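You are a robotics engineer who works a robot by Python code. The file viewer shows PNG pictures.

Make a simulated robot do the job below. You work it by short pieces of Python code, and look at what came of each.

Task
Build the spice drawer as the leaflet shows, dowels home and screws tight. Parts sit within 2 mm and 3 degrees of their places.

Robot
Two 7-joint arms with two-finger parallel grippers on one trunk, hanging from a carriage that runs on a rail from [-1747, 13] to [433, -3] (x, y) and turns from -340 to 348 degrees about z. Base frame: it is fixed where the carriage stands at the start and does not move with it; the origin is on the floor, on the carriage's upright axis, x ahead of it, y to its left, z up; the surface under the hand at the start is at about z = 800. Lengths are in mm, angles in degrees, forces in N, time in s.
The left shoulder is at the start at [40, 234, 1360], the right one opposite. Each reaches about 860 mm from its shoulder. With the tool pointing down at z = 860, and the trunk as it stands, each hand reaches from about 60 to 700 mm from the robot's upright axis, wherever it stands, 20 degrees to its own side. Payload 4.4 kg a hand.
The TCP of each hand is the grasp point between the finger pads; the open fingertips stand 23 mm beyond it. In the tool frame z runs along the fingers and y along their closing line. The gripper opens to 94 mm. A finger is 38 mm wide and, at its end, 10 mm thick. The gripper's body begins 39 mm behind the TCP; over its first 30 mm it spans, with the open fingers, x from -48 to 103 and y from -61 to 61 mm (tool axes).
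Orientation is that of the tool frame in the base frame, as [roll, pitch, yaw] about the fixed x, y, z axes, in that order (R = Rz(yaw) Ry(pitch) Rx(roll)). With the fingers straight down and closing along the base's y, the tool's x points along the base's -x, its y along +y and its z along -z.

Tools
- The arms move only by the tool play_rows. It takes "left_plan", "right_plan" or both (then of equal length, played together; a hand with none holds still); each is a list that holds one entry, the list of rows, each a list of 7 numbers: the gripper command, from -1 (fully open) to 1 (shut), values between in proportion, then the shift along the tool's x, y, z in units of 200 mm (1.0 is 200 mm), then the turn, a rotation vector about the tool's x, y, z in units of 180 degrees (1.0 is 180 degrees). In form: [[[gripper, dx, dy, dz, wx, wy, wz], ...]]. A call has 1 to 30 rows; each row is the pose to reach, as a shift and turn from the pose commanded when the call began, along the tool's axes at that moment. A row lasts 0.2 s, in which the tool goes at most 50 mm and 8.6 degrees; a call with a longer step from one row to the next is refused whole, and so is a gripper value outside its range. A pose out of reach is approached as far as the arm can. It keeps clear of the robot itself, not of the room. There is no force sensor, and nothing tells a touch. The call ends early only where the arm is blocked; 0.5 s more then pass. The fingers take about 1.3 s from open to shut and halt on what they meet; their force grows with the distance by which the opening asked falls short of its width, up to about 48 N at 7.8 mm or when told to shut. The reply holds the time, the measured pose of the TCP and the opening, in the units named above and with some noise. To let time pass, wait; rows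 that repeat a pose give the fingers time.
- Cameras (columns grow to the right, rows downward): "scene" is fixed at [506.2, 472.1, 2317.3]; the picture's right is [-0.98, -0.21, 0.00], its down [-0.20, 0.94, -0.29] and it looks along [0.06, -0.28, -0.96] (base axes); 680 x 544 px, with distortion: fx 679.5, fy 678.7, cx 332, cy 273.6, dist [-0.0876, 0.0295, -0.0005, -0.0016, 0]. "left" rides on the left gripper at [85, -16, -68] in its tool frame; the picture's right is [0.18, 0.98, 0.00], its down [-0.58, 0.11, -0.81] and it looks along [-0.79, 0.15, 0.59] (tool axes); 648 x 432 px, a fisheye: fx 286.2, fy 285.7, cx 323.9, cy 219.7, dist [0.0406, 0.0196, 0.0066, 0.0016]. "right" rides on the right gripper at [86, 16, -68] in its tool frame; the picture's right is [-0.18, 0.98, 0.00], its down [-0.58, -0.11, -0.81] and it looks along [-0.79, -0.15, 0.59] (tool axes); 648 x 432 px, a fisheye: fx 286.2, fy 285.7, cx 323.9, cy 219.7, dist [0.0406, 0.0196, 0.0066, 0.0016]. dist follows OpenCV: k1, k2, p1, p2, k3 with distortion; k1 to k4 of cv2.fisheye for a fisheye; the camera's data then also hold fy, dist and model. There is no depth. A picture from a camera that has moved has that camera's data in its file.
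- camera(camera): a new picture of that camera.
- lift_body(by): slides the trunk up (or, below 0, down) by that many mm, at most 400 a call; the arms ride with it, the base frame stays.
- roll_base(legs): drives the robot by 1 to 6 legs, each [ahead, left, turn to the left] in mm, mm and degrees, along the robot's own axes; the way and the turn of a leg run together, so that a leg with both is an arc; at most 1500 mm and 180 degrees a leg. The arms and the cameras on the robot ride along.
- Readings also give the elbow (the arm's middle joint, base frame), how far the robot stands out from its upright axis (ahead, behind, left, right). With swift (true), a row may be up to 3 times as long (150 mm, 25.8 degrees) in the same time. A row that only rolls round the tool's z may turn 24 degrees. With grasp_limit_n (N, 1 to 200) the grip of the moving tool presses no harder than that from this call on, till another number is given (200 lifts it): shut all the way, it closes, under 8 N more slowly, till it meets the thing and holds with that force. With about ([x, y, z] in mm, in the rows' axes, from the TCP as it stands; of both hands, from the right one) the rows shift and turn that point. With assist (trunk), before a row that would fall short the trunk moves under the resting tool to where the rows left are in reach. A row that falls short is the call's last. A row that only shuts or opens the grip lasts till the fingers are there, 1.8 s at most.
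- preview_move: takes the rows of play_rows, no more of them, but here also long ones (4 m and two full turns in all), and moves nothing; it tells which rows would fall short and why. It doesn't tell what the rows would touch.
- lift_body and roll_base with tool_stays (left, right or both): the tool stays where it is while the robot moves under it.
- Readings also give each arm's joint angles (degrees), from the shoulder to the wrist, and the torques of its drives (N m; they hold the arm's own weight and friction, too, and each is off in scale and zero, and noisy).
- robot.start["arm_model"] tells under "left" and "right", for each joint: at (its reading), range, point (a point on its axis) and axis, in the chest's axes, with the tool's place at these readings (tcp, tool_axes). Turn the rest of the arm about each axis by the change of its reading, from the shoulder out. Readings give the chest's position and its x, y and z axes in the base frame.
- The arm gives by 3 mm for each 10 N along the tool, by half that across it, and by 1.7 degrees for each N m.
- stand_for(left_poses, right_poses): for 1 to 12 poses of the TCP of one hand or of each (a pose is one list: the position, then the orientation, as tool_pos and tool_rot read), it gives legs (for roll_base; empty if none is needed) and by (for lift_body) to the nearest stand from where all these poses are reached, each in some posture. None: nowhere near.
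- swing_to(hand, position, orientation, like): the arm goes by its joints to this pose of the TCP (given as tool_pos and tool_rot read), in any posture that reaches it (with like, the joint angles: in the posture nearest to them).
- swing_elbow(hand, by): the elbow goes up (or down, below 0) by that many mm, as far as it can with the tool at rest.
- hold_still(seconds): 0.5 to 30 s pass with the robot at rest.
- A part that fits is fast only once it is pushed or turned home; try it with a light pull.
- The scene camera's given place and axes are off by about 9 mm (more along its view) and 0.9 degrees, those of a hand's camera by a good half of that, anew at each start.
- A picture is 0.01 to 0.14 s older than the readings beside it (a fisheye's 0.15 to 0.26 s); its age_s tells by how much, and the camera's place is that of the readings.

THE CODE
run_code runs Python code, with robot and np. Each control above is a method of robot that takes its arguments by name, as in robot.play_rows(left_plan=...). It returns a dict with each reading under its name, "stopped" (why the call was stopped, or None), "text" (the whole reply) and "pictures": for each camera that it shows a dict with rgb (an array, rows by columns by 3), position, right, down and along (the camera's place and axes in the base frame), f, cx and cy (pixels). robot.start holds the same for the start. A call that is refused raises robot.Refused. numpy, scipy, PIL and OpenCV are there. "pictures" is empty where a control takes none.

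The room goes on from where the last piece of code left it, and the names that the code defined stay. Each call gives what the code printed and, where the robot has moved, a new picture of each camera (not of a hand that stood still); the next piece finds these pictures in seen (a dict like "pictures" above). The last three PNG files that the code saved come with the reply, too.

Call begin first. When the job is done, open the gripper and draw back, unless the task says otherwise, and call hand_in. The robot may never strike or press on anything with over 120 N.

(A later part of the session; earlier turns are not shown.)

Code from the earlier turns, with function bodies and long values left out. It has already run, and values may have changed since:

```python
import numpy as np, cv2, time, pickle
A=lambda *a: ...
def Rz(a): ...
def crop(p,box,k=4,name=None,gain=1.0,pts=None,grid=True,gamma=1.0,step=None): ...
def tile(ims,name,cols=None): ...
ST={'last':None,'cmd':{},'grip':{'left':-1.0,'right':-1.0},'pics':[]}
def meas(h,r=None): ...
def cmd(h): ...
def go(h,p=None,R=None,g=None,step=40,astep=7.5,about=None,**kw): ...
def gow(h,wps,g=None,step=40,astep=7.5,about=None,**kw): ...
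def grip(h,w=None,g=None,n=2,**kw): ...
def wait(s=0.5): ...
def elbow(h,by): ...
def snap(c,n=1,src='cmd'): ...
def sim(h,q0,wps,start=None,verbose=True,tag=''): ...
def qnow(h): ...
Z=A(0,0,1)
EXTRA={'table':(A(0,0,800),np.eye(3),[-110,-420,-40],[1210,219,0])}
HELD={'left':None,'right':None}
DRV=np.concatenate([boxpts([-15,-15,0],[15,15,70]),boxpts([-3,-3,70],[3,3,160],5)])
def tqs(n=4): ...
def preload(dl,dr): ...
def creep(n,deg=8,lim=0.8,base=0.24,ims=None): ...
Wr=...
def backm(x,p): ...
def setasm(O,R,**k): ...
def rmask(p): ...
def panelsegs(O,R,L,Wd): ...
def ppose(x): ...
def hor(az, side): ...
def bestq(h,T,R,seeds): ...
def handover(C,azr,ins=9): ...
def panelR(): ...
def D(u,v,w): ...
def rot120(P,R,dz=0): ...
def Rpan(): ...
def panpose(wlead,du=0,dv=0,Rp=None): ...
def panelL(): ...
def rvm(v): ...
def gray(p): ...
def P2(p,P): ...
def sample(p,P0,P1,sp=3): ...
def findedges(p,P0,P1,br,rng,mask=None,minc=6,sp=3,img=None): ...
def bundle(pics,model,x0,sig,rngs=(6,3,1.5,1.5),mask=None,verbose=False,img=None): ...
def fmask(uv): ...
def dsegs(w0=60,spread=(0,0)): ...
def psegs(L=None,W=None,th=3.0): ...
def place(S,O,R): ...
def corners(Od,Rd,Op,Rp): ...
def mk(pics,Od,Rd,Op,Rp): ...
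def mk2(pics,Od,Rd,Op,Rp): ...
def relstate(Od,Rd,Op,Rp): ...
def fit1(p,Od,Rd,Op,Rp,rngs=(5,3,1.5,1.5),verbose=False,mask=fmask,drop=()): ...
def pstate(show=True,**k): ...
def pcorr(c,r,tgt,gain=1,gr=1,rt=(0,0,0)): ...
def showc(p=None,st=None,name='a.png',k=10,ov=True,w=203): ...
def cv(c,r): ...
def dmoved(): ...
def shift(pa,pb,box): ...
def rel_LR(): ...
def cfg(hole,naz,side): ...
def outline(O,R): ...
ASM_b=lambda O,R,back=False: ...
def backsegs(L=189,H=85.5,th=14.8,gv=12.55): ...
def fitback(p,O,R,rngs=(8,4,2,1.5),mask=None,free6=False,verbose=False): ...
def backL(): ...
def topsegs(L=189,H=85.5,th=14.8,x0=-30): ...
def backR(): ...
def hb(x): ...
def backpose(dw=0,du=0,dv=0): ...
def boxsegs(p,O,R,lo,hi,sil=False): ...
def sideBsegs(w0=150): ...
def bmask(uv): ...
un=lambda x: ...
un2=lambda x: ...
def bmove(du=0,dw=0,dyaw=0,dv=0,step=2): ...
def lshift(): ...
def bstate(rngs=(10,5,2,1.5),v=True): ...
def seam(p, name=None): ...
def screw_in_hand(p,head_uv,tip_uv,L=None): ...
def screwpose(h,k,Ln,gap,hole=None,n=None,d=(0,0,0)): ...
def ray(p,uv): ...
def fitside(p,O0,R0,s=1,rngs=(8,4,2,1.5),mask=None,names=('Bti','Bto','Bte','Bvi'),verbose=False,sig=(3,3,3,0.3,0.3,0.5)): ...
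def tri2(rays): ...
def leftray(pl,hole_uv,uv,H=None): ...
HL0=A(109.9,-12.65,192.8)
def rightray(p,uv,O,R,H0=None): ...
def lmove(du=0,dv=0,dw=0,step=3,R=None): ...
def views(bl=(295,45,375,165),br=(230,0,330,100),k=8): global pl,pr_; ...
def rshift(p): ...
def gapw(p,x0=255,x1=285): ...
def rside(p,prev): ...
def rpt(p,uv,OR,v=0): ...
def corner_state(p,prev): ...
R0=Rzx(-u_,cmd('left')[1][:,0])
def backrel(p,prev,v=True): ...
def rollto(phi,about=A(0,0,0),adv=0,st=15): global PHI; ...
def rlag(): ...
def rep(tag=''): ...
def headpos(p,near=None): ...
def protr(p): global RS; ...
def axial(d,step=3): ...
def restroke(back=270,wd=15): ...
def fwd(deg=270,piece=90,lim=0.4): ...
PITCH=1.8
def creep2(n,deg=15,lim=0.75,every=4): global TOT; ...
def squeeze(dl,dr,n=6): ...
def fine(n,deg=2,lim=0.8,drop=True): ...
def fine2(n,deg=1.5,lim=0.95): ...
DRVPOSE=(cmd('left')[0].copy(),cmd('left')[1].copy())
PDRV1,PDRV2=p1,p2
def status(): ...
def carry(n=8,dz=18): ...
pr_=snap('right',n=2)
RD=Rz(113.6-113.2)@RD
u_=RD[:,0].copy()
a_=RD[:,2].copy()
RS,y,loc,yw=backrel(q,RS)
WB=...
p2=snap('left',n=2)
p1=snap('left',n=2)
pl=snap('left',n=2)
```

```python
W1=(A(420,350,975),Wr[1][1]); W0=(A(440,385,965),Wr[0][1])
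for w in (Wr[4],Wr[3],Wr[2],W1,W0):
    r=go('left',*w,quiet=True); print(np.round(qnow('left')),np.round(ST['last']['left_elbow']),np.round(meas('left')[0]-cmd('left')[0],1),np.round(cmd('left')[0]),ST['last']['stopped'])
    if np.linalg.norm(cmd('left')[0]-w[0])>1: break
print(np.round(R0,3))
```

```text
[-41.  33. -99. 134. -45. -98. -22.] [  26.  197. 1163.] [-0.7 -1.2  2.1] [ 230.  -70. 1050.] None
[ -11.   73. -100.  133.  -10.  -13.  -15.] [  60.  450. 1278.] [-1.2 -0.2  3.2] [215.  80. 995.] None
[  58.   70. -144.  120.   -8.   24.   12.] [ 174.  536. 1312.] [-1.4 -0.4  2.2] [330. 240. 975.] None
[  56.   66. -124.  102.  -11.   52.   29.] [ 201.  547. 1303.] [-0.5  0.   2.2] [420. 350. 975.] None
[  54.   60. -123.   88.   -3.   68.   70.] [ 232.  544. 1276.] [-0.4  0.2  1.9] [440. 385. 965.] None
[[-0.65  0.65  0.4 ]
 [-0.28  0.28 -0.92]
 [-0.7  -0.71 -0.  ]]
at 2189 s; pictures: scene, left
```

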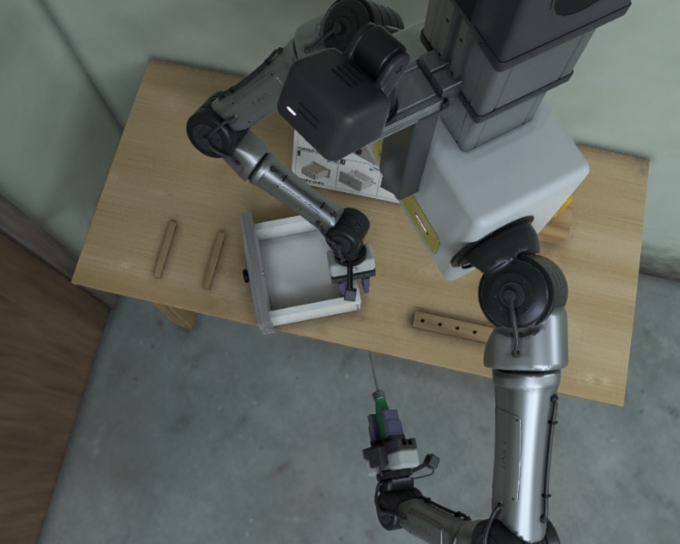

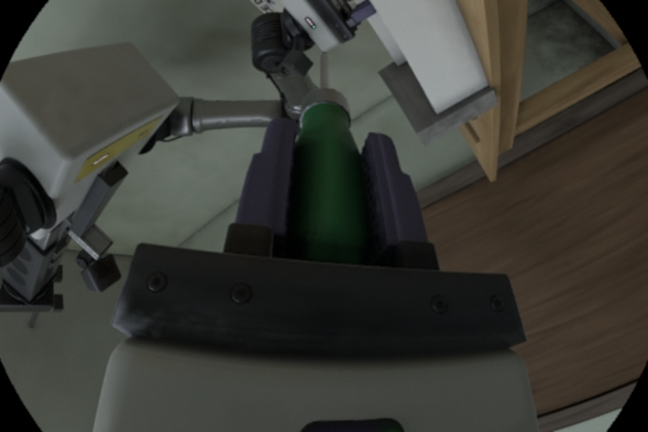

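```python
q0=snap('right',n=2); RS,y,loc,yw=backrel(q0,RS)
pR,RR=cmd('right')
dw=(192.9+y[1]-0.3)-loc[2]; print('dw',dw)
go('right',pR+a_*dw-u_*0.8,RR,near=True,step=2,contact=True,quiet=True); wait(0.5)
grip('right',w=22)
grip('right',g=1,grasp_limit_n=6); wait(0.8); q1=snap('right',n=1); RS,y,loc,yw=backrel(q1,RS)
grip('right',g=1,grasp_limit_n=200); wait(0.5)
q=snap('right',n=2); RS,y,loc,yw=backrel(q,RS)
uv,sc=headpos(q); print(uv,sc,np.round(rpt(q,uv,RS),2))
elbow('left',-90); status()
crop(q,(220,10,340,170),k=6,gain=1.2,name='a.png')
```

```text
back du,dw,yaw [-0.17  0.87 -0.41] | tcp uvw [ 64.7  14.3 192.5] tool yaw -0.51 | side moved [ 0.1  0.1 -0.1] 0.06 0.25
dw 0.9429339720088308
right phi 0 q7 70 tq7 0.23 lag -0.06 Lerr [0.2 1.6 0.5] Rerr [0.8 1.2 0.4]
right phi 0 q7 70 tq7 0.27 lag 0.04 Lerr [0.2 1.6 0.4] Rerr [0.7 1.2 0.4]
back du,dw,yaw [-0.12  0.57  0.05] | tcp uvw [ 63.8  14.4 193.6] tool yaw -0.15 | side moved [ 0.2 -0.1 -0.4] 0.07 0.13
right phi 0 q7 70 tq7 0.27 lag -0.07 Lerr [0.2 1.6 0.5] Rerr [0.6 1.2 0.4]
back du,dw,yaw [-0.15  0.51  0.06] | tcp uvw [ 63.7  14.4 193.6] tool yaw -0.12 | side moved [ 0.  0. -0.] 0.07 0.12
(np.float64(285.8964033052325), np.float64(25.702382165193555)) 0.7366061210632324 [16.82  0.   -1.3 ]
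left phi 0 q7 100 tq7 0.23 lag -0.06 Lerr [-0.5  1.5  1.5] Rerr [0.5 1.1 0.4]
  elbow [138.8, 447.3, 1189.7] None
left [440. 385. 965.] err [-1.2 -1.1  1.5] open 27.0 q [2, 57, -45, 88, -40, 79, 100] elb [ 139.  447. 1190.]
right [563.8  91.8 877.2] err [-0.6  0.3  1.1] open 14.9 q [46, 21, -127, 115, 5, -57, -124] elb [ 870.  -85. 1149.]
[430.6, -2.6, 40.0] [428.9, -3.0, 1410.9]
at 2198 s; pictures: scene, right, a.png
```

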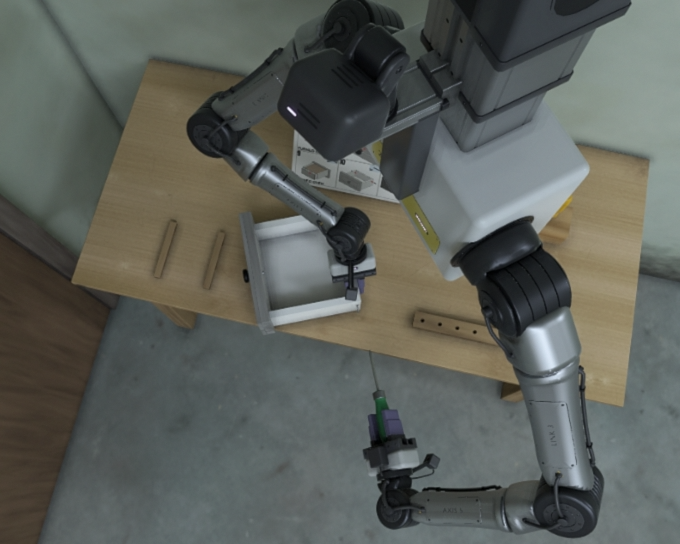

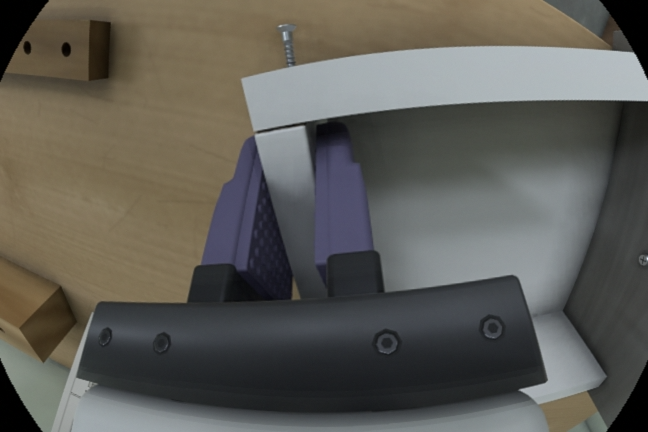

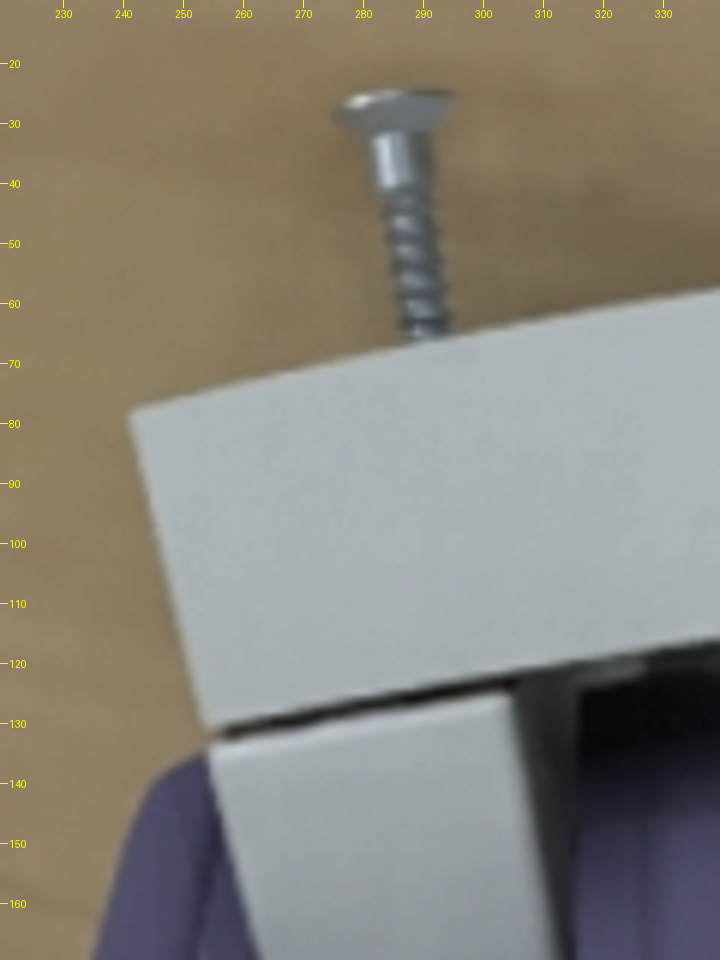

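```python
O,R=RS; az=np.degrees(np.arctan2(R[1,0],R[0,0])); hA=O+R@HL0; print(az,hA,np.round(R0,4),np.degrees(np.arctan2(-R0[1,2],-R0[0,2])))
RD=Rz(az-np.degrees(np.arctan2(u_[1],u_[0])))@RD; u_=RD[:,0].copy(); a_=RD[:,2].copy()
OD=A(hA[0],hA[1],850.05)-RD@HL0; HOLE=D(*HL0); RD_true=RD@np.diag([-1,1,1.]); setasm(OD,RD_true,back=True,bottom=True)
R0_B=R0.copy(); R0=Rz(az-np.degrees(np.arctan2(-R0[1,2],-R0[0,2])))@R0
pS0=HOLE+u_*(151+17+40)
Wd=[(pS0+u_*25+Z*60,R0),(pS0,R0)]+[(pS0,R0@Rz(ph)) for ph in (60,120,180,225)]
r=sim('left',qnow('left'),Wd)
```

```text
113.61080706089994 [545.95 134.37 850.16] [[-0.65  0.65  0.4 ]
 [-0.28  0.28 -0.92]
 [-0.7  -0.71 -0.  ]] 113.38810445189819
 left [453. 348. 910.] q [2, 47, -47, 77, -41, 83, 94] elb [ 167.  419. 1139.] clr 152 cam/table e 0 mg 32
 left [463. 325. 850.] q [4, 38, -50, 63, -44, 86, 88] elb [ 207.  392. 1103.] clr 120 cam/table e 0 mg 29
 left [463. 325. 850.] q [1, 35, -40, 63, -51, 89, 32] elb [ 203.  372. 1093.] clr 119 body/table e 0 mg 26
 left [463. 325. 850.] q [-2, 32, -32, 63, -58, 93, -26] elb [ 203.  352. 1083.] clr 118 body/table e 0 mg 22
 left [463. 325. 850.] q [-4, 29, -25, 63, -64, 96, -84] elb [ 205.  334. 1075.] clr 126 body/table e 0 mg 19
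 left [463. 325. 850.] q [-5, 26, -20, 63, -68, 99, -128] elb [ 208.  323. 1070.] clr 121 body/table e 0 mg 16
at 2198 s; pictures: none, as the robot has not moved
```

```python
gow('left',Wd[:2],quiet=True); PHI=0
rollto(225,st=22)
lmove(-28,0,0,step=7)
views(bl=(290,10,360,100),br=(250,0,320,90),k=10); status()
```

```text
left [473.9 299.3 850. ] err [-0.9 -0.7  1.2] open 27.0 q [-7, 25, -21, 67, -68, 96, -126] elb [ 204.  309. 1069.]
right [563.8  91.8 877.2] err [-0.6  0.3  1.3] open 14.9 q [46, 21, -127, 115, 4, -57, -124] elb [ 870.  -84. 1143.]
[430.6, -2.7, 40.0] [428.9, -2.9, 1410.6]
at 2203 s; pictures: scene, left, a.png
```

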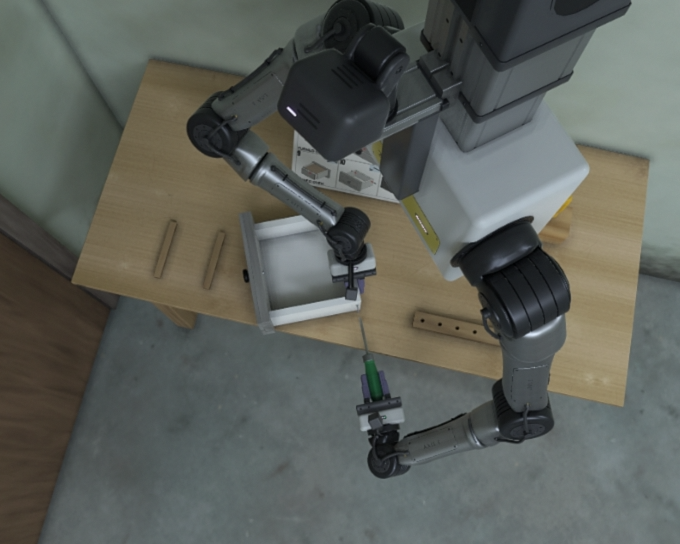

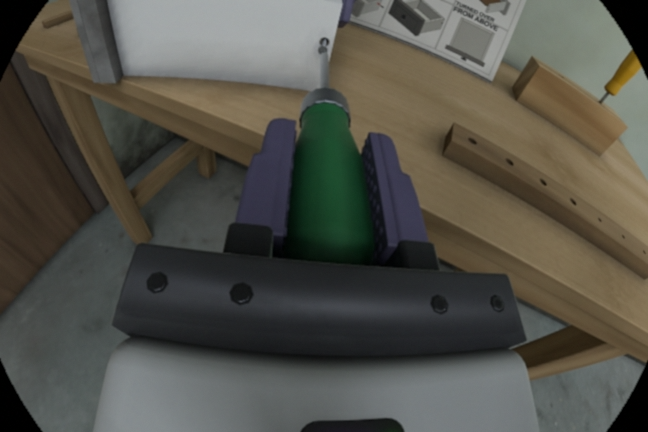

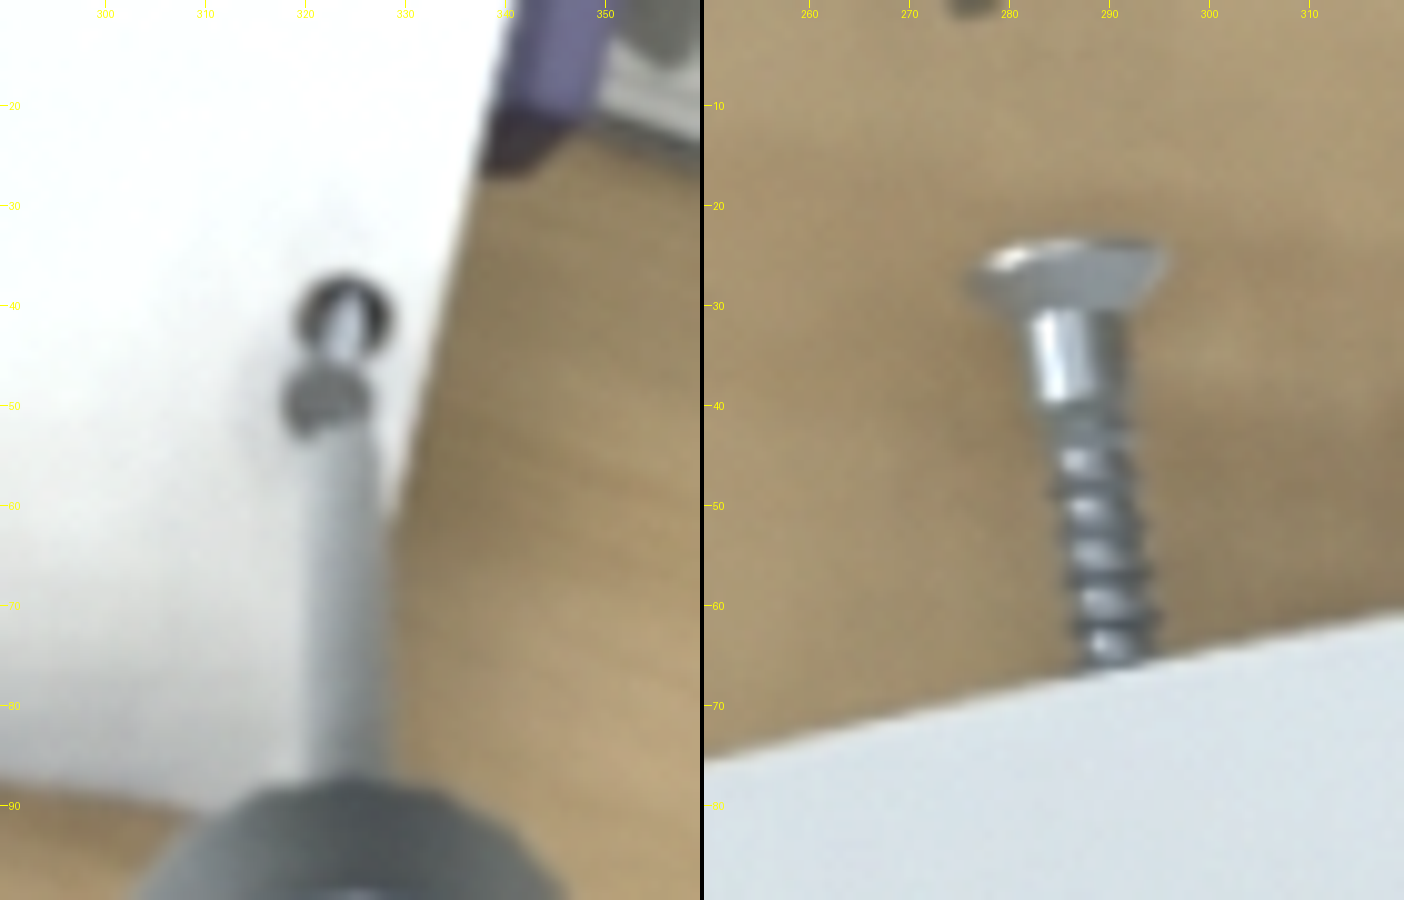

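```python
RS=rside(pr_,RS)[0]
print('head',tri2([rightray(pr_,(285.5,25.8),*RS),leftray(pl,(324,41.3),(322.3,49.7))]))
print('tip',tri2([rightray(pr_,(276.3,1.2),*RS),leftray(pl,(324,41.3),(323.7,51.3))]))
lmove(-5,0,0,step=3)
ims=[];iml=[]; PR={};PLs={}
for ph in (225,135,45,-35):
    rollto(ph,st=22); wait(0.5)
    PR[ph]=snap('right',n=2); PLs[ph]=snap('left',n=2)
    ims.append(crop(PR[ph],(262,0,305,45),k=10,gain=1.3)); iml.append(crop(PLs[ph],(303,25,346,70),k=10,gain=1.1))
    print(ph,np.round(RD.T@(meas('left')[0]-cmd('left')[0]),1),np.round(qnow('left')))
tile(ims+iml,'a.png',cols=4)
```

```text
head (array([17.13, -1.68, -0.98]), [0.09, 0.09])
tip (array([26.43,  0.6 , -0.04]), [0.32, 0.32])
225 [-1.2  1.1  0.5] [  -7.   25.  -21.   68.  -68.   95. -126.]
135 [-1.   1.1  0.4] [ -4.  30. -31.  67. -61.  90. -38.]
45 [0.5 3.1 1.5] [ -0.  35. -43.  68. -51.  84.  48.]
-35 [-0.7  1.4  2.3] [  6.  38. -56.  67. -41.  80. 123.]
at 2211 s; pictures: scene, left, a.png
```

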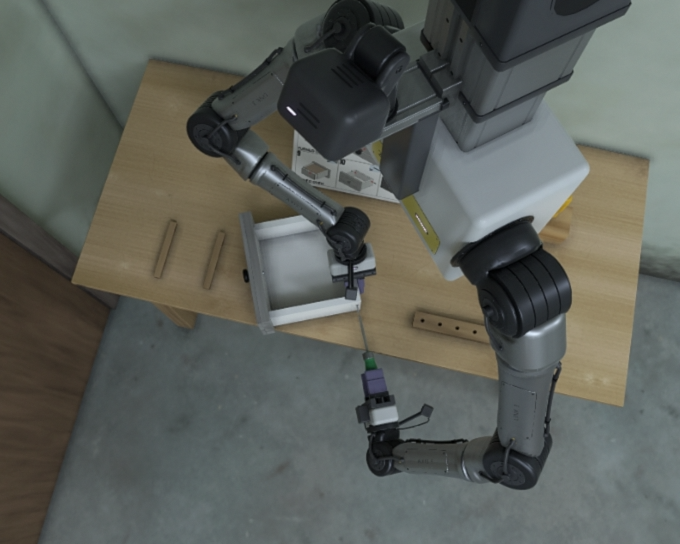

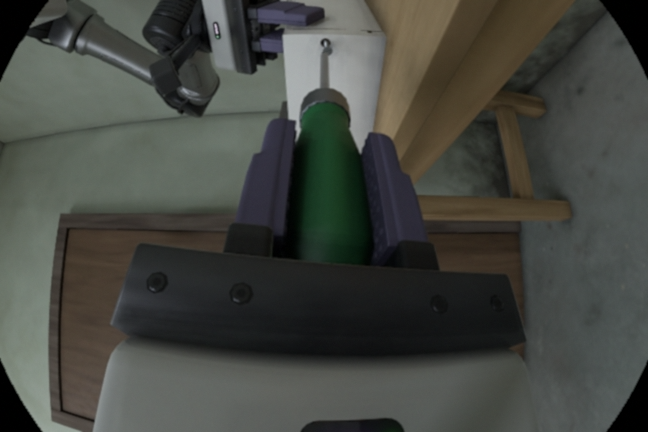

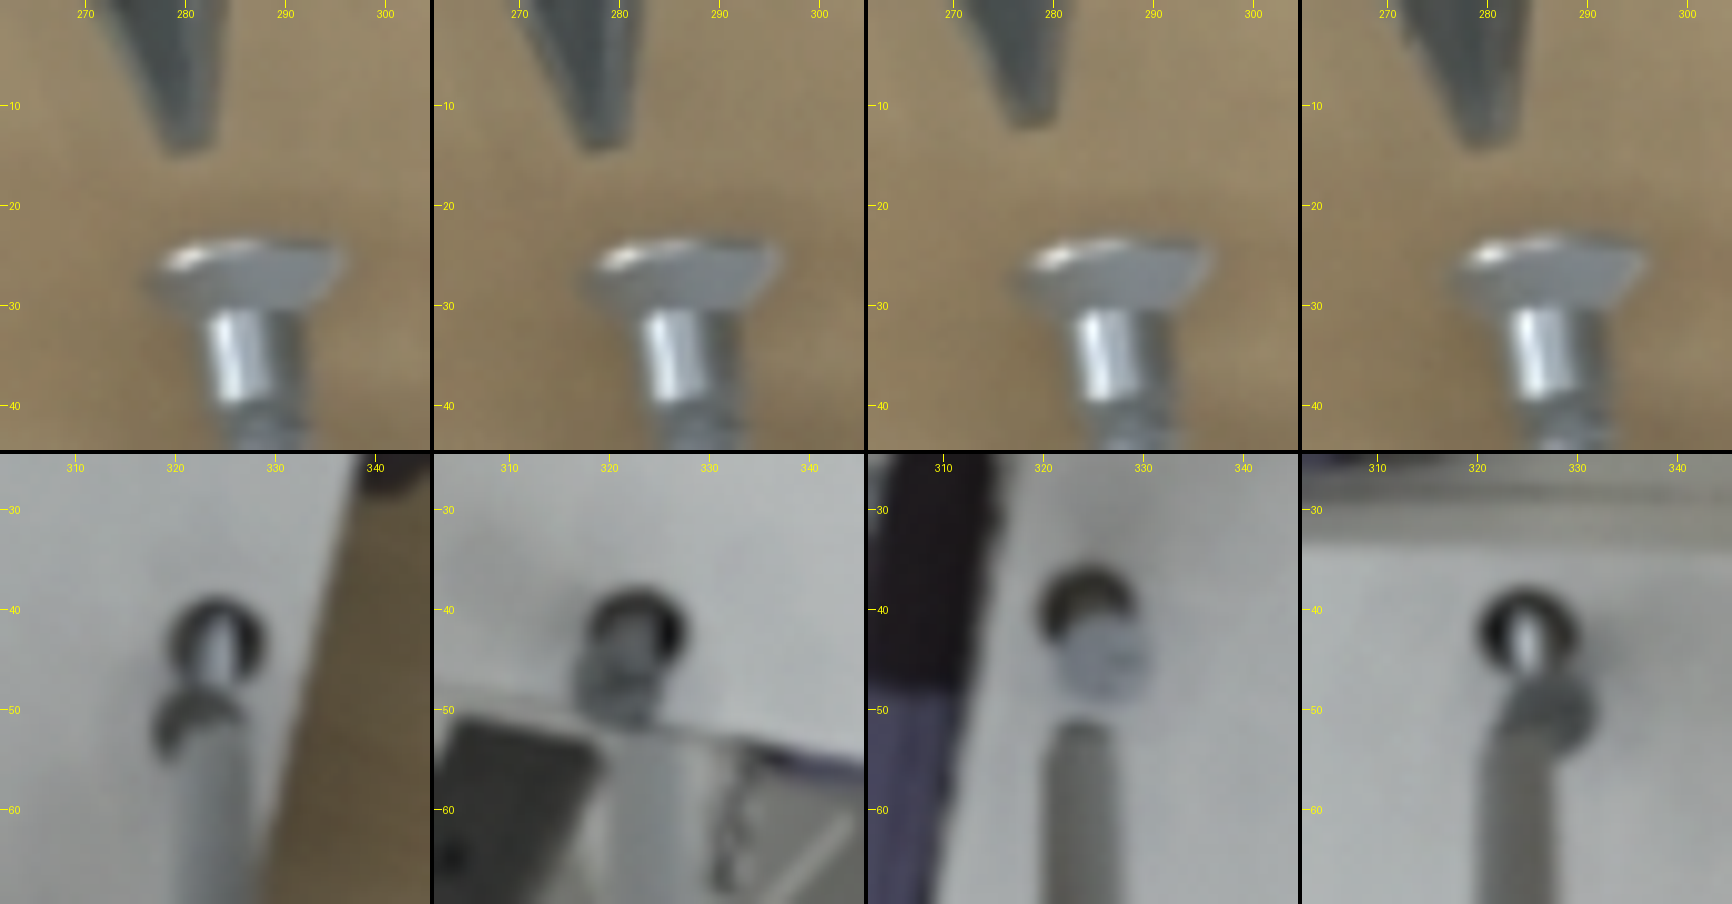

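```python
dat={225:((280.2,14.7),(324.3,43.2),(322.4,52)),135:((278.3,14.7),(322.7,42.3),(320.8,47.5)),45:((277.7,12.3),(324.4,40.2),(326,44.8)),-35:((280,14.3),(325.2,42.4),(327.3,50.3))}
for ph,(tr,hl,hd) in dat.items():
    t=tri2([rightray(PR[ph],tr,*RS),leftray(PLs[ph],hl,(323.6,51.2))]); hh=tri2([rightray(PR[ph],(285.6,25.6),*RS),leftray(PLs[ph],hl,hd)])
    print(ph,'tip',t,'head',hh,'diff',np.round(t[0]-hh[0],2))
```

```text
225 tip (array([21.19,  0.55, -0.41]), [0.26, 0.26]) head (array([17.21, -1.78, -1.07]), [0.14, 0.14]) diff [3.98 2.32 0.65]
135 tip (array([21.21,  0.84,  0.27]), [0.22, 0.22]) head (array([17.15, -1.64, -1.05]), [0.11, 0.11]) diff [4.06 2.48 1.32]
45 tip (array([21.98,  1.89,  0.32]), [0.02, 0.02]) head (array([17.27, -2.08, -0.86]), [0.02, 0.02]) diff [4.7  3.97 1.18]
-35 tip (array([21.18,  1.31, -0.18]), [0.05, 0.05]) head (array([17.16, -1.6 , -0.89]), [0.07, 0.07]) diff [4.01 2.9  0.71]
at 2211 s; pictures: none, as the robot has not moved
```

```python
lmove(0,-2.6,-0.7,step=2)
ims=[crop(snap('right',n=2),(262,0,312,75),k=7,gain=1.3)]
for d in (4,2,2):
    axial(d,step=1.5); wait(0.5); rep(); ims.append(crop(snap('right',n=2),(262,0,312,75),k=7,gain=1.3))
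pl=snap('left',n=2); ims.append(crop(pl,(300,15,350,90),k=7,gain=1.2))
tile(ims,'a.png')
```

```text
phi -35 q7 122 tq7 0.22 lag -0.16 Lerr [0.  0.4 0.6] Rerr [0.4 1.7 0.3]
 phi -35 q7 123 tq7 0.30 lag -0.16 Lerr [-0.2  1.5  1. ] Rerr [0.5 1.7 0.3]
 phi -35 q7 123 tq7 0.28 lag -0.16 Lerr [2.2 1.4 0.1] Rerr [0.1 1.7 0.2]
at 2216 s; pictures: scene, left, a.png
```

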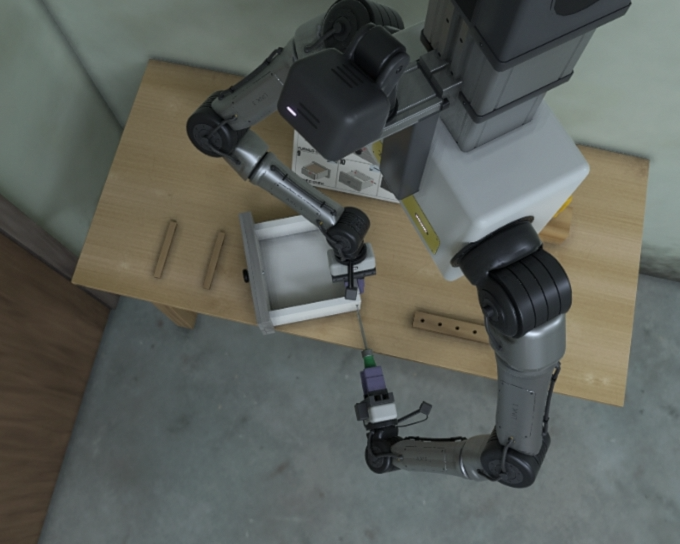

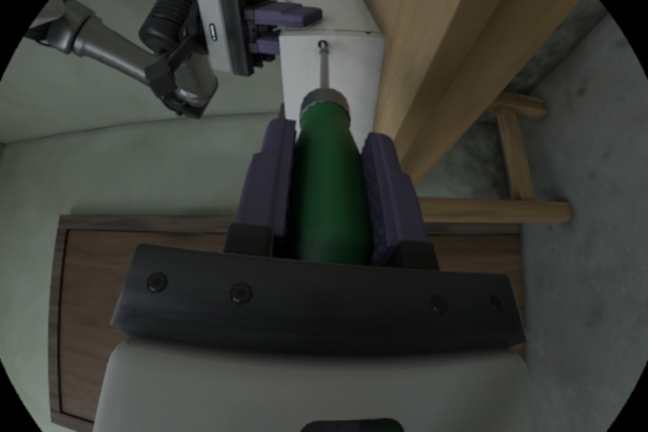

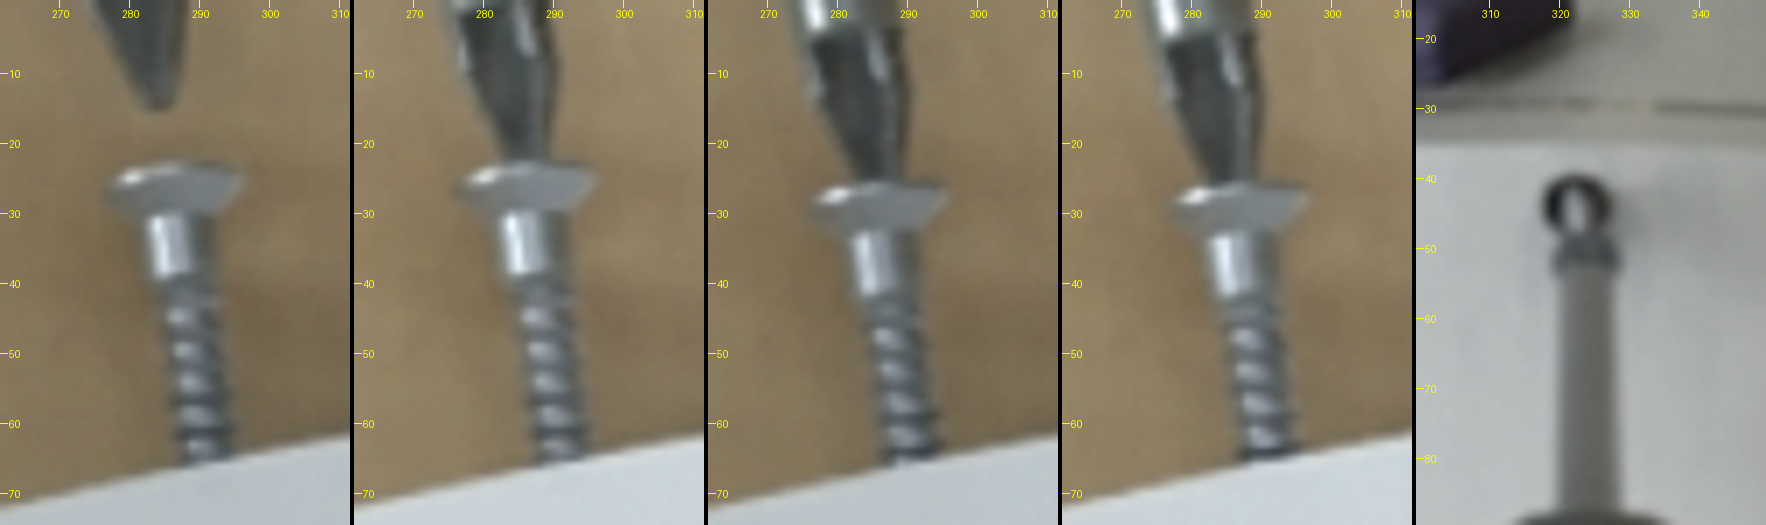

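```python
lmove(-2,0.9,0.7,step=1.5); rep()
ims=[crop(snap('right',n=2),(262,0,312,75),k=6,gain=1.3)]
for i in range(6):
    rollto(PHI+45,adv=45/360*PITCH,st=11.25); wait(0.5); rep(); q=snap('right',n=1); ims.append(crop(q,(262,0,312,75),k=6,gain=1.3))
tile(ims[:7],'a.png',cols=4); print(protr(q))
```

```text
phi -35 q7 123 tq7 0.30 lag -0.16 Lerr [3.8 2.1 1.1] Rerr [0.9 1.5 0.2]
 phi 10 q7 80 tq7 0.24 lag -0.06 Lerr [1.2 1.5 0.6] Rerr [0.7 1.4 0.1]
 phi 55 q7 38 tq7 0.12 lag -0.06 Lerr [1.8 1.7 1.5] Rerr [0.7 1.4 0.1]
 phi 100 q7 -5 tq7 0.12 lag -0.16 Lerr [1.9 2.  1.6] Rerr [0.8 1.4 0.2]
 phi 145 q7 -48 tq7 0.04 lag -0.26 Lerr [2.  2.6 1. ] Rerr [0.8 1.4 0.2]
 phi 190 q7 -91 tq7 0.14 lag -0.36 Lerr [ 1.   1.1 -0.1] Rerr [0.8 1.4 0.2]
 phi 235 q7 -135 tq7 0.11 lag -0.27 Lerr [1.  1.1 0.6] Rerr [0.8 1.4 0.2]
(array([15.08,  0.  ,  0.04]), 0.7332188487052917, array([-0.11,  0.24, -0.  ]))
at 2227 s; pictures: scene, left, a.png
```

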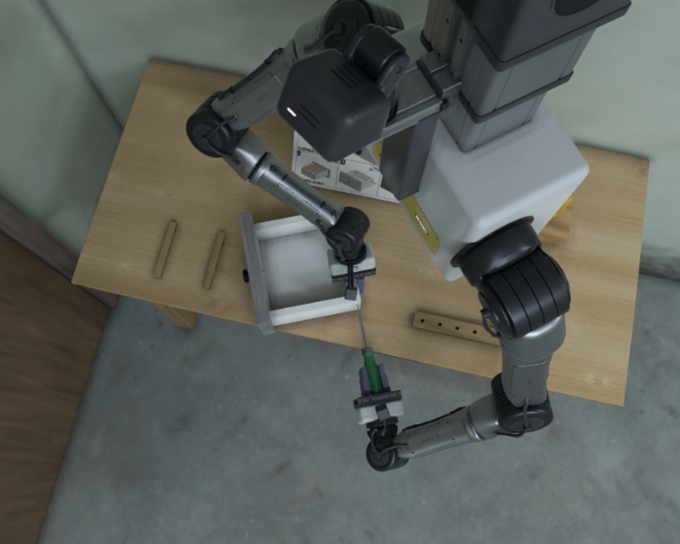

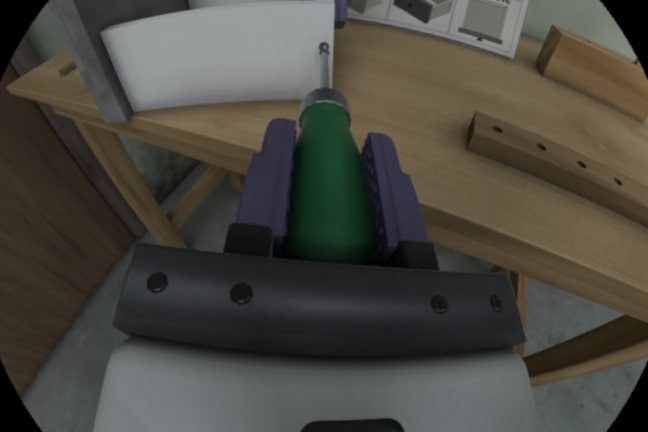

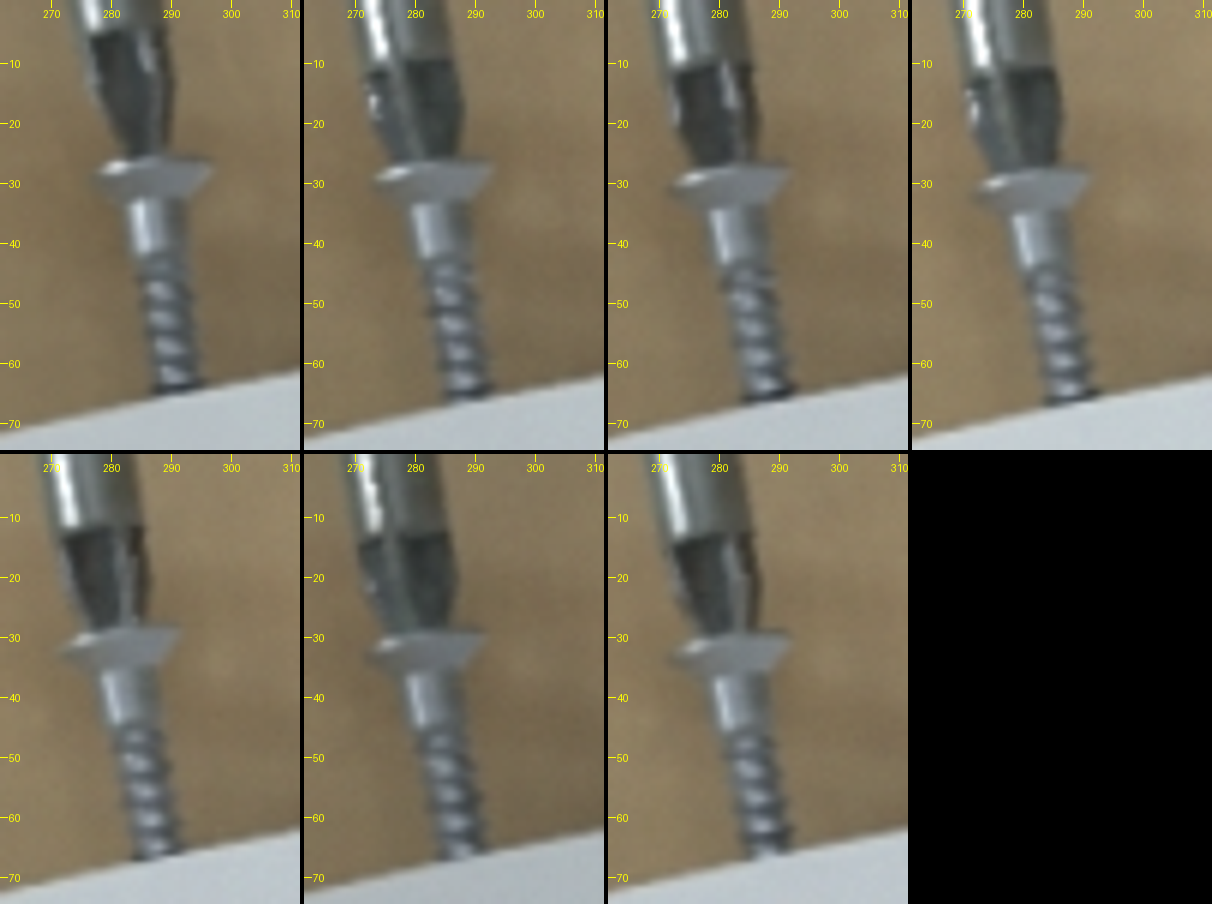

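```python
axial(3.5,step=1.5); rep()
ims=[]
for i in range(2):
    restroke(wd=15); rep('in'); ims.append(crop(snap('right',n=1),(262,0,312,80),k=6,gain=1.3))
    t=fwd(); q=snap('right',n=2); rep(str(t)); pp,sc,y=protr(q); print(np.round(pp,2),round(sc,2),np.round(y,2)); ims.append(crop(q,(262,0,312,80),k=6,gain=1.3))
tile(ims,'a.png')
```

```text
phi 235 q7 -135 tq7 0.13 lag -0.17 Lerr [4.4 0.8 0.4] Rerr [0.5 1.4 0.2]
in phi -35 q7 123 tq7 0.22 lag -0.36 Lerr [5.1 1.9 0.9] Rerr [0.6 1.4 0.3]
[np.float64(0.12), np.float64(0.18), np.float64(0.19)] phi 235 q7 -135 tq7 0.05 lag -0.46 Lerr [3.7 1.8 1.5] Rerr [-0.1  0.1 -0.3]
[13.69  0.    0.17] 0.76 [-0.19  0.27  0.05]
in phi -35 q7 124 tq7 0.19 lag -0.36 Lerr [4.6 1.9 1.7] Rerr [0.7 1.2 0.7]
[np.float64(0.17), np.float64(0.16), np.float64(0.17)] phi 235 q7 -135 tq7 0.07 lag -0.67 Lerr [3.4 1.3 1. ] Rerr [0.  1.1 0.5]
[12.36  0.    0.14] 0.8 [-0.16  0.24  0.05]
at 2250 s; pictures: scene, left, a.png
```

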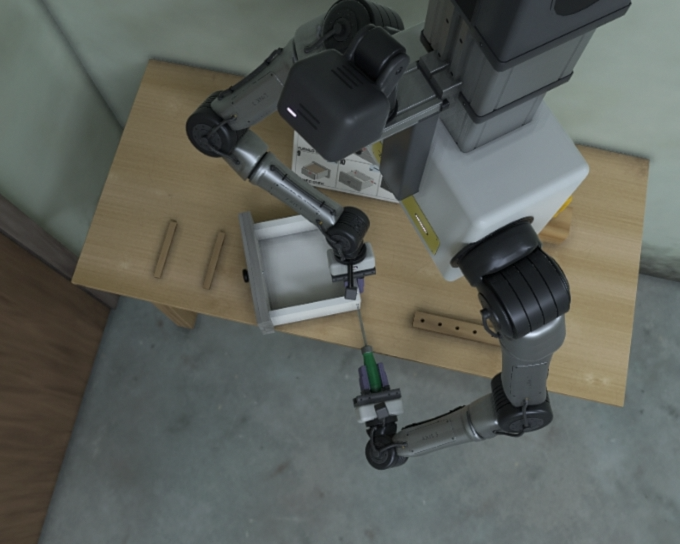

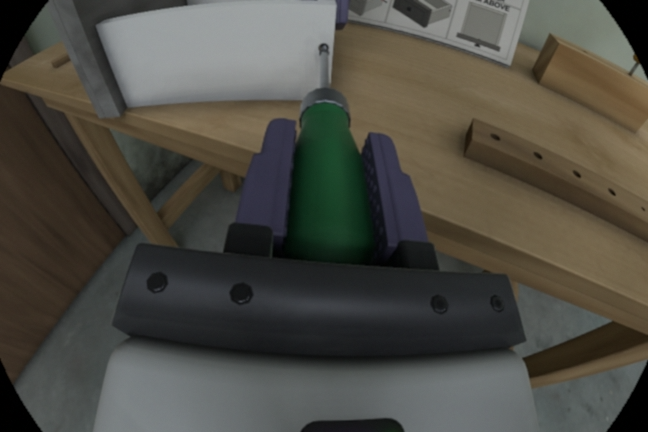

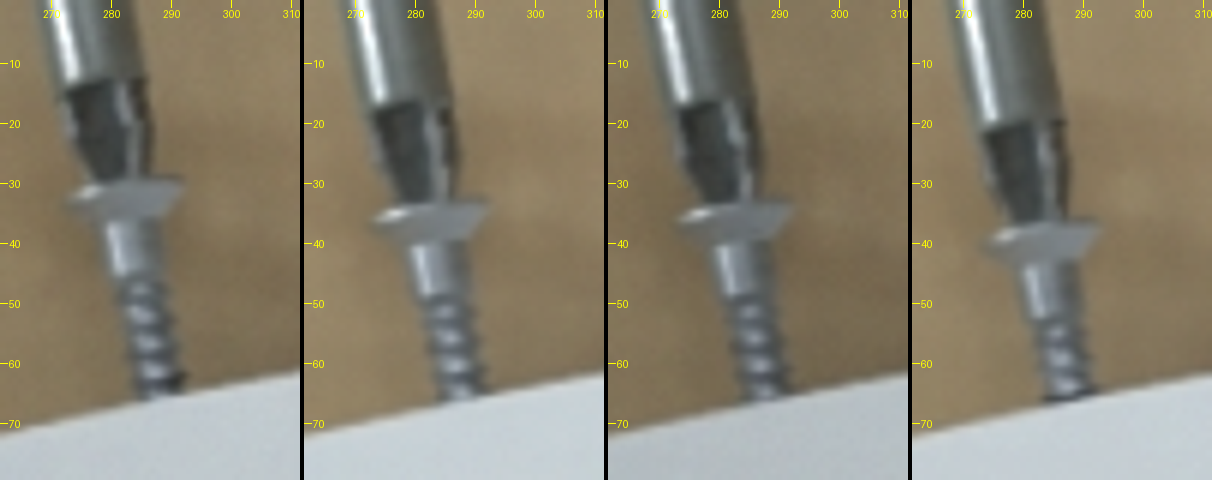

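```python
axial(1.5,step=1.5)
ims=[]; last=pp[0]
for i in range(4):
    restroke(wd=16); rep('in')
    t=fwd(lim=0.5); q=snap('right',n=2); rep(str(np.round(t,2))); pp,sc,y=protr(q); print(np.round(pp,2),round(sc,2),np.round(y,2)); ims.append(crop(q,(262,10,312,90),k=6,gain=1.3))
    if last-pp[0]<0.9 or max(t)>0.5: print('check'); break
    last=pp[0]
tile(ims,'a.png')
```

```text
in phi -35 q7 123 tq7 0.18 lag -0.26 Lerr [5.7 2.6 0.5] Rerr [-0.3  1.5  0.2]
[0.18 0.2  0.19] phi 235 q7 -135 tq7 0.05 lag -0.57 Lerr [5.1 0.5 0.3] Rerr [-0.7  1.4  0.3]
[10.96  0.    0.22] 0.7 [-0.21  0.26  0.05]
in phi -35 q7 123 tq7 0.17 lag -0.26 Lerr [5.3 1.6 0.3] Rerr [0.4 1.7 1.3]
[0.15 0.19 0.25] phi 235 q7 -135 tq7 -0.01 lag -0.76 Lerr [6.4 2.8 0. ] Rerr [-0.1  1.6  1.3]
[9.61 0.   0.27] 0.8 [-0.19  0.26  0.07]
in phi -35 q7 124 tq7 0.22 lag -0.26 Lerr [6.7 1.8 1.7] Rerr [1.1 2.  0.2]
[0.18 0.29 0.24] phi 235 q7 -134 tq7 0.00 lag -0.96 Lerr [5.7 1.8 1.4] Rerr [0.4 1.9 1.2]
[8.17 0.   0.4 ] 0.77 [-0.23  0.35  0.09]
in phi -35 q7 123 tq7 0.19 lag -0.26 Lerr [4.8 1.4 1.4] Rerr [-0.3  2.5  0.7]
[0.25 0.2  0.02] phi 235 q7 -135 tq7 0.22 lag -0.17 Lerr [ 7.2  2.6 -0.5] Rerr [-2.4  1.   0.2]
[6.97 0.   0.44] 0.66 [-0.27  0.39  0.13]
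at 2296 s; pictures: scene, left, a.png
```

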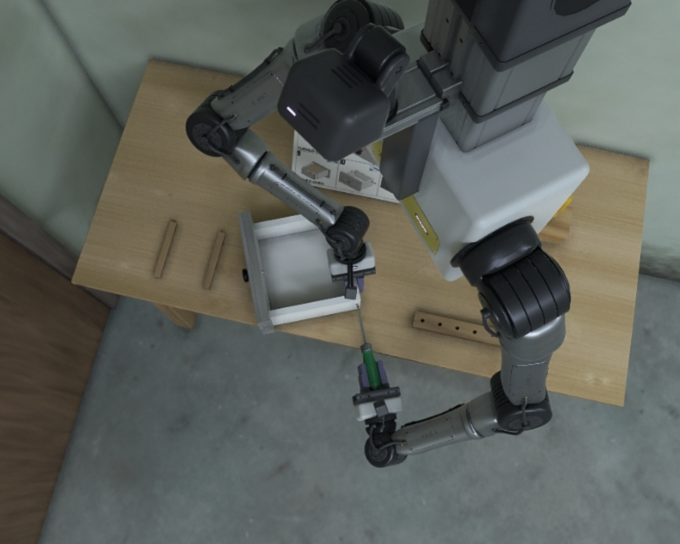

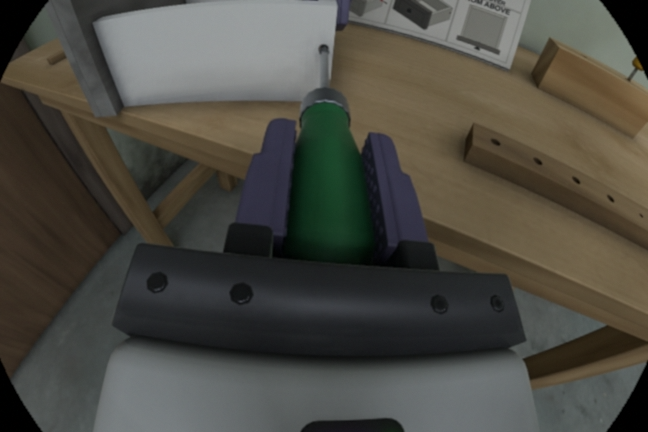

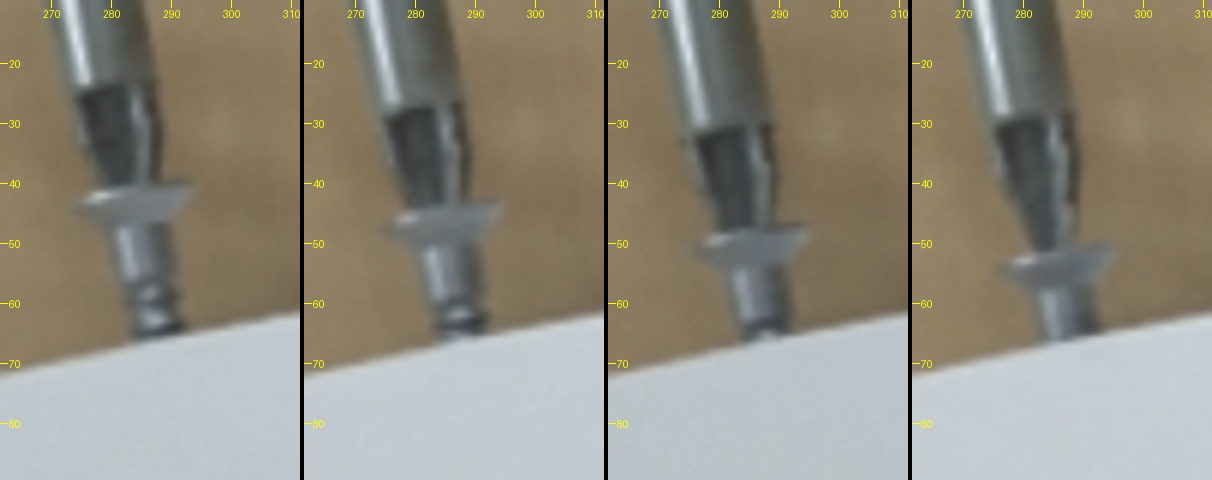

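```python
axial(-2,step=2)
ims=[]
for i in range(8):
    rollto(PHI-6,st=6); wait(0.5); q=snap('right',n=1); rep(); ims.append(crop(q,(268,15,303,70),k=6,gain=1.3))
    if i>=2:
        s=shift(q0_,q,(272,20,292,44))
        if s[1]>3: print('in',s); break
    if i==0: q0_=q
tile(ims,'a.png')
```

```text
phi 229 q7 -129 tq7 -0.02 lag -0.47 Lerr [3.2 1.  0.9] Rerr [-0.8  1.5 -0.4]
 phi 223 q7 -123 tq7 0.21 lag -0.26 Lerr [3.2 2.  0.1] Rerr [-0.6  1.5 -0.4]
 phi 217 q7 -118 tq7 0.21 lag -0.06 Lerr [3.2 2.2 0.5] Rerr [-0.6  1.6 -0.4]
 phi 211 q7 -112 tq7 0.23 lag -0.16 Lerr [3.2 2.3 0.2] Rerr [-0.6  1.6 -0.4]
 phi 205 q7 -106 tq7 0.23 lag -0.16 Lerr [1.9 1.5 2. ] Rerr [-0.6  1.6 -0.4]
 phi 199 q7 -100 tq7 0.24 lag -0.06 Lerr [1.9 1.7 1.8] Rerr [-0.5  1.6 -0.3]
 phi 193 q7 -94 tq7 0.28 lag -0.16 Lerr [2.4 1.5 0.1] Rerr [-0.5  1.6 -0.5]
 phi 187 q7 -88 tq7 0.22 lag -0.16 Lerr [3.2 1.6 0.6] Rerr [-0.5  1.6 -0.3]
at 2305 s; pictures: scene, left, a.png
```

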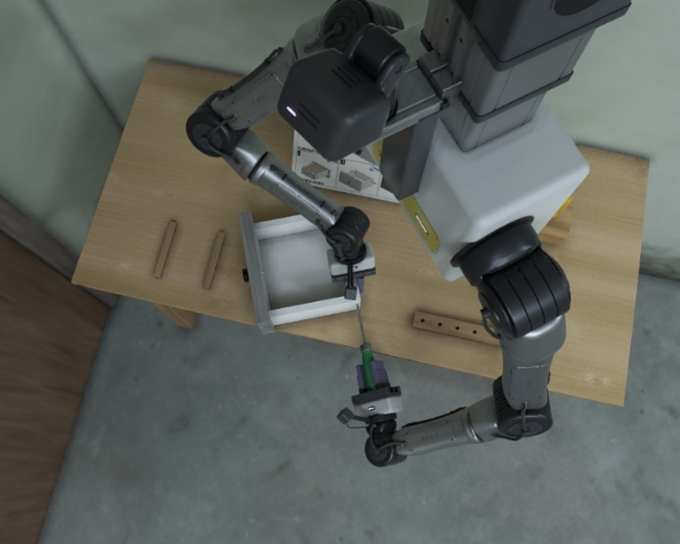

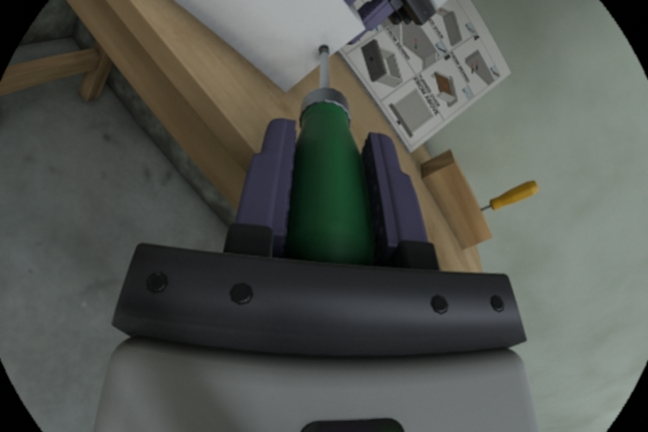

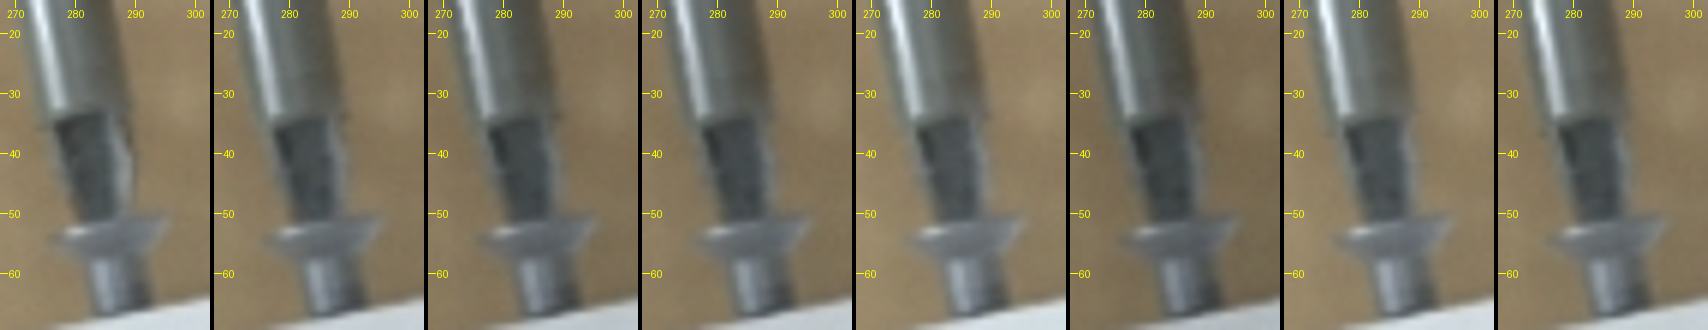

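```python
squeeze(5,2); wait(0.5); rep('pre')
q=snap('right',n=2); pp,sc,y=protr(q); print(np.round(pp,2)); ims=[crop(q,(268,15,303,75),k=6,gain=1.3)]
for i in range(3):
    rollto(PHI-22,st=11); wait(0.5); rep('back'); q=snap('right',n=2); ims.append(crop(q,(268,15,303,75),k=6,gain=1.3))
print(np.round(protr(q)[0],2))
for i in range(4):
    rollto(PHI+22,adv=22/360*PITCH,st=11); wait(0.5); rep('fwd'); q=snap('right',n=2); ims.append(crop(q,(268,15,303,75),k=6,gain=1.3))
print(np.round(protr(q)[0],2))
tile(ims,'a.png')
```

```text
pre phi 187 q7 -88 tq7 0.22 lag -0.16 Lerr [ 7.5  2.1 -0.2] Rerr [-2.5  1.5 -0.3]
[7.11 0.   0.4 ]
back phi 165 q7 -66 tq7 0.25 lag -0.16 Lerr [ 7.5  2.3 -0.2] Rerr [-2.6  1.5 -0.4]
back phi 143 q7 -45 tq7 0.22 lag -0.16 Lerr [ 7.4  1.8 -0.1] Rerr [-2.7  1.5 -0.4]
back phi 121 q7 -24 tq7 0.21 lag -0.16 Lerr [7.4 2.  1.5] Rerr [-2.8  1.5 -0.3]
[7.03 0.   0.49]
fwd phi 143 q7 -45 tq7 -0.03 lag -0.76 Lerr [7.4 1.8 2. ] Rerr [-2.7  1.5 -0.3]
fwd phi 165 q7 -66 tq7 0.02 lag -0.76 Lerr [ 7.6  1.3 -0.9] Rerr [-2.8  1.5 -0.3]
fwd phi 187 q7 -87 tq7 -0.04 lag -0.86 Lerr [ 7.6  1.2 -0.8] Rerr [-2.8  1.6 -0.3]
fwd phi 209 q7 -109 tq7 0.04 lag -0.76 Lerr [ 7.6  0.9 -1. ] Rerr [-2.8  1.5 -0.4]
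[6.6  0.   0.36]
at 2316 s; pictures: scene, left, a.png
```

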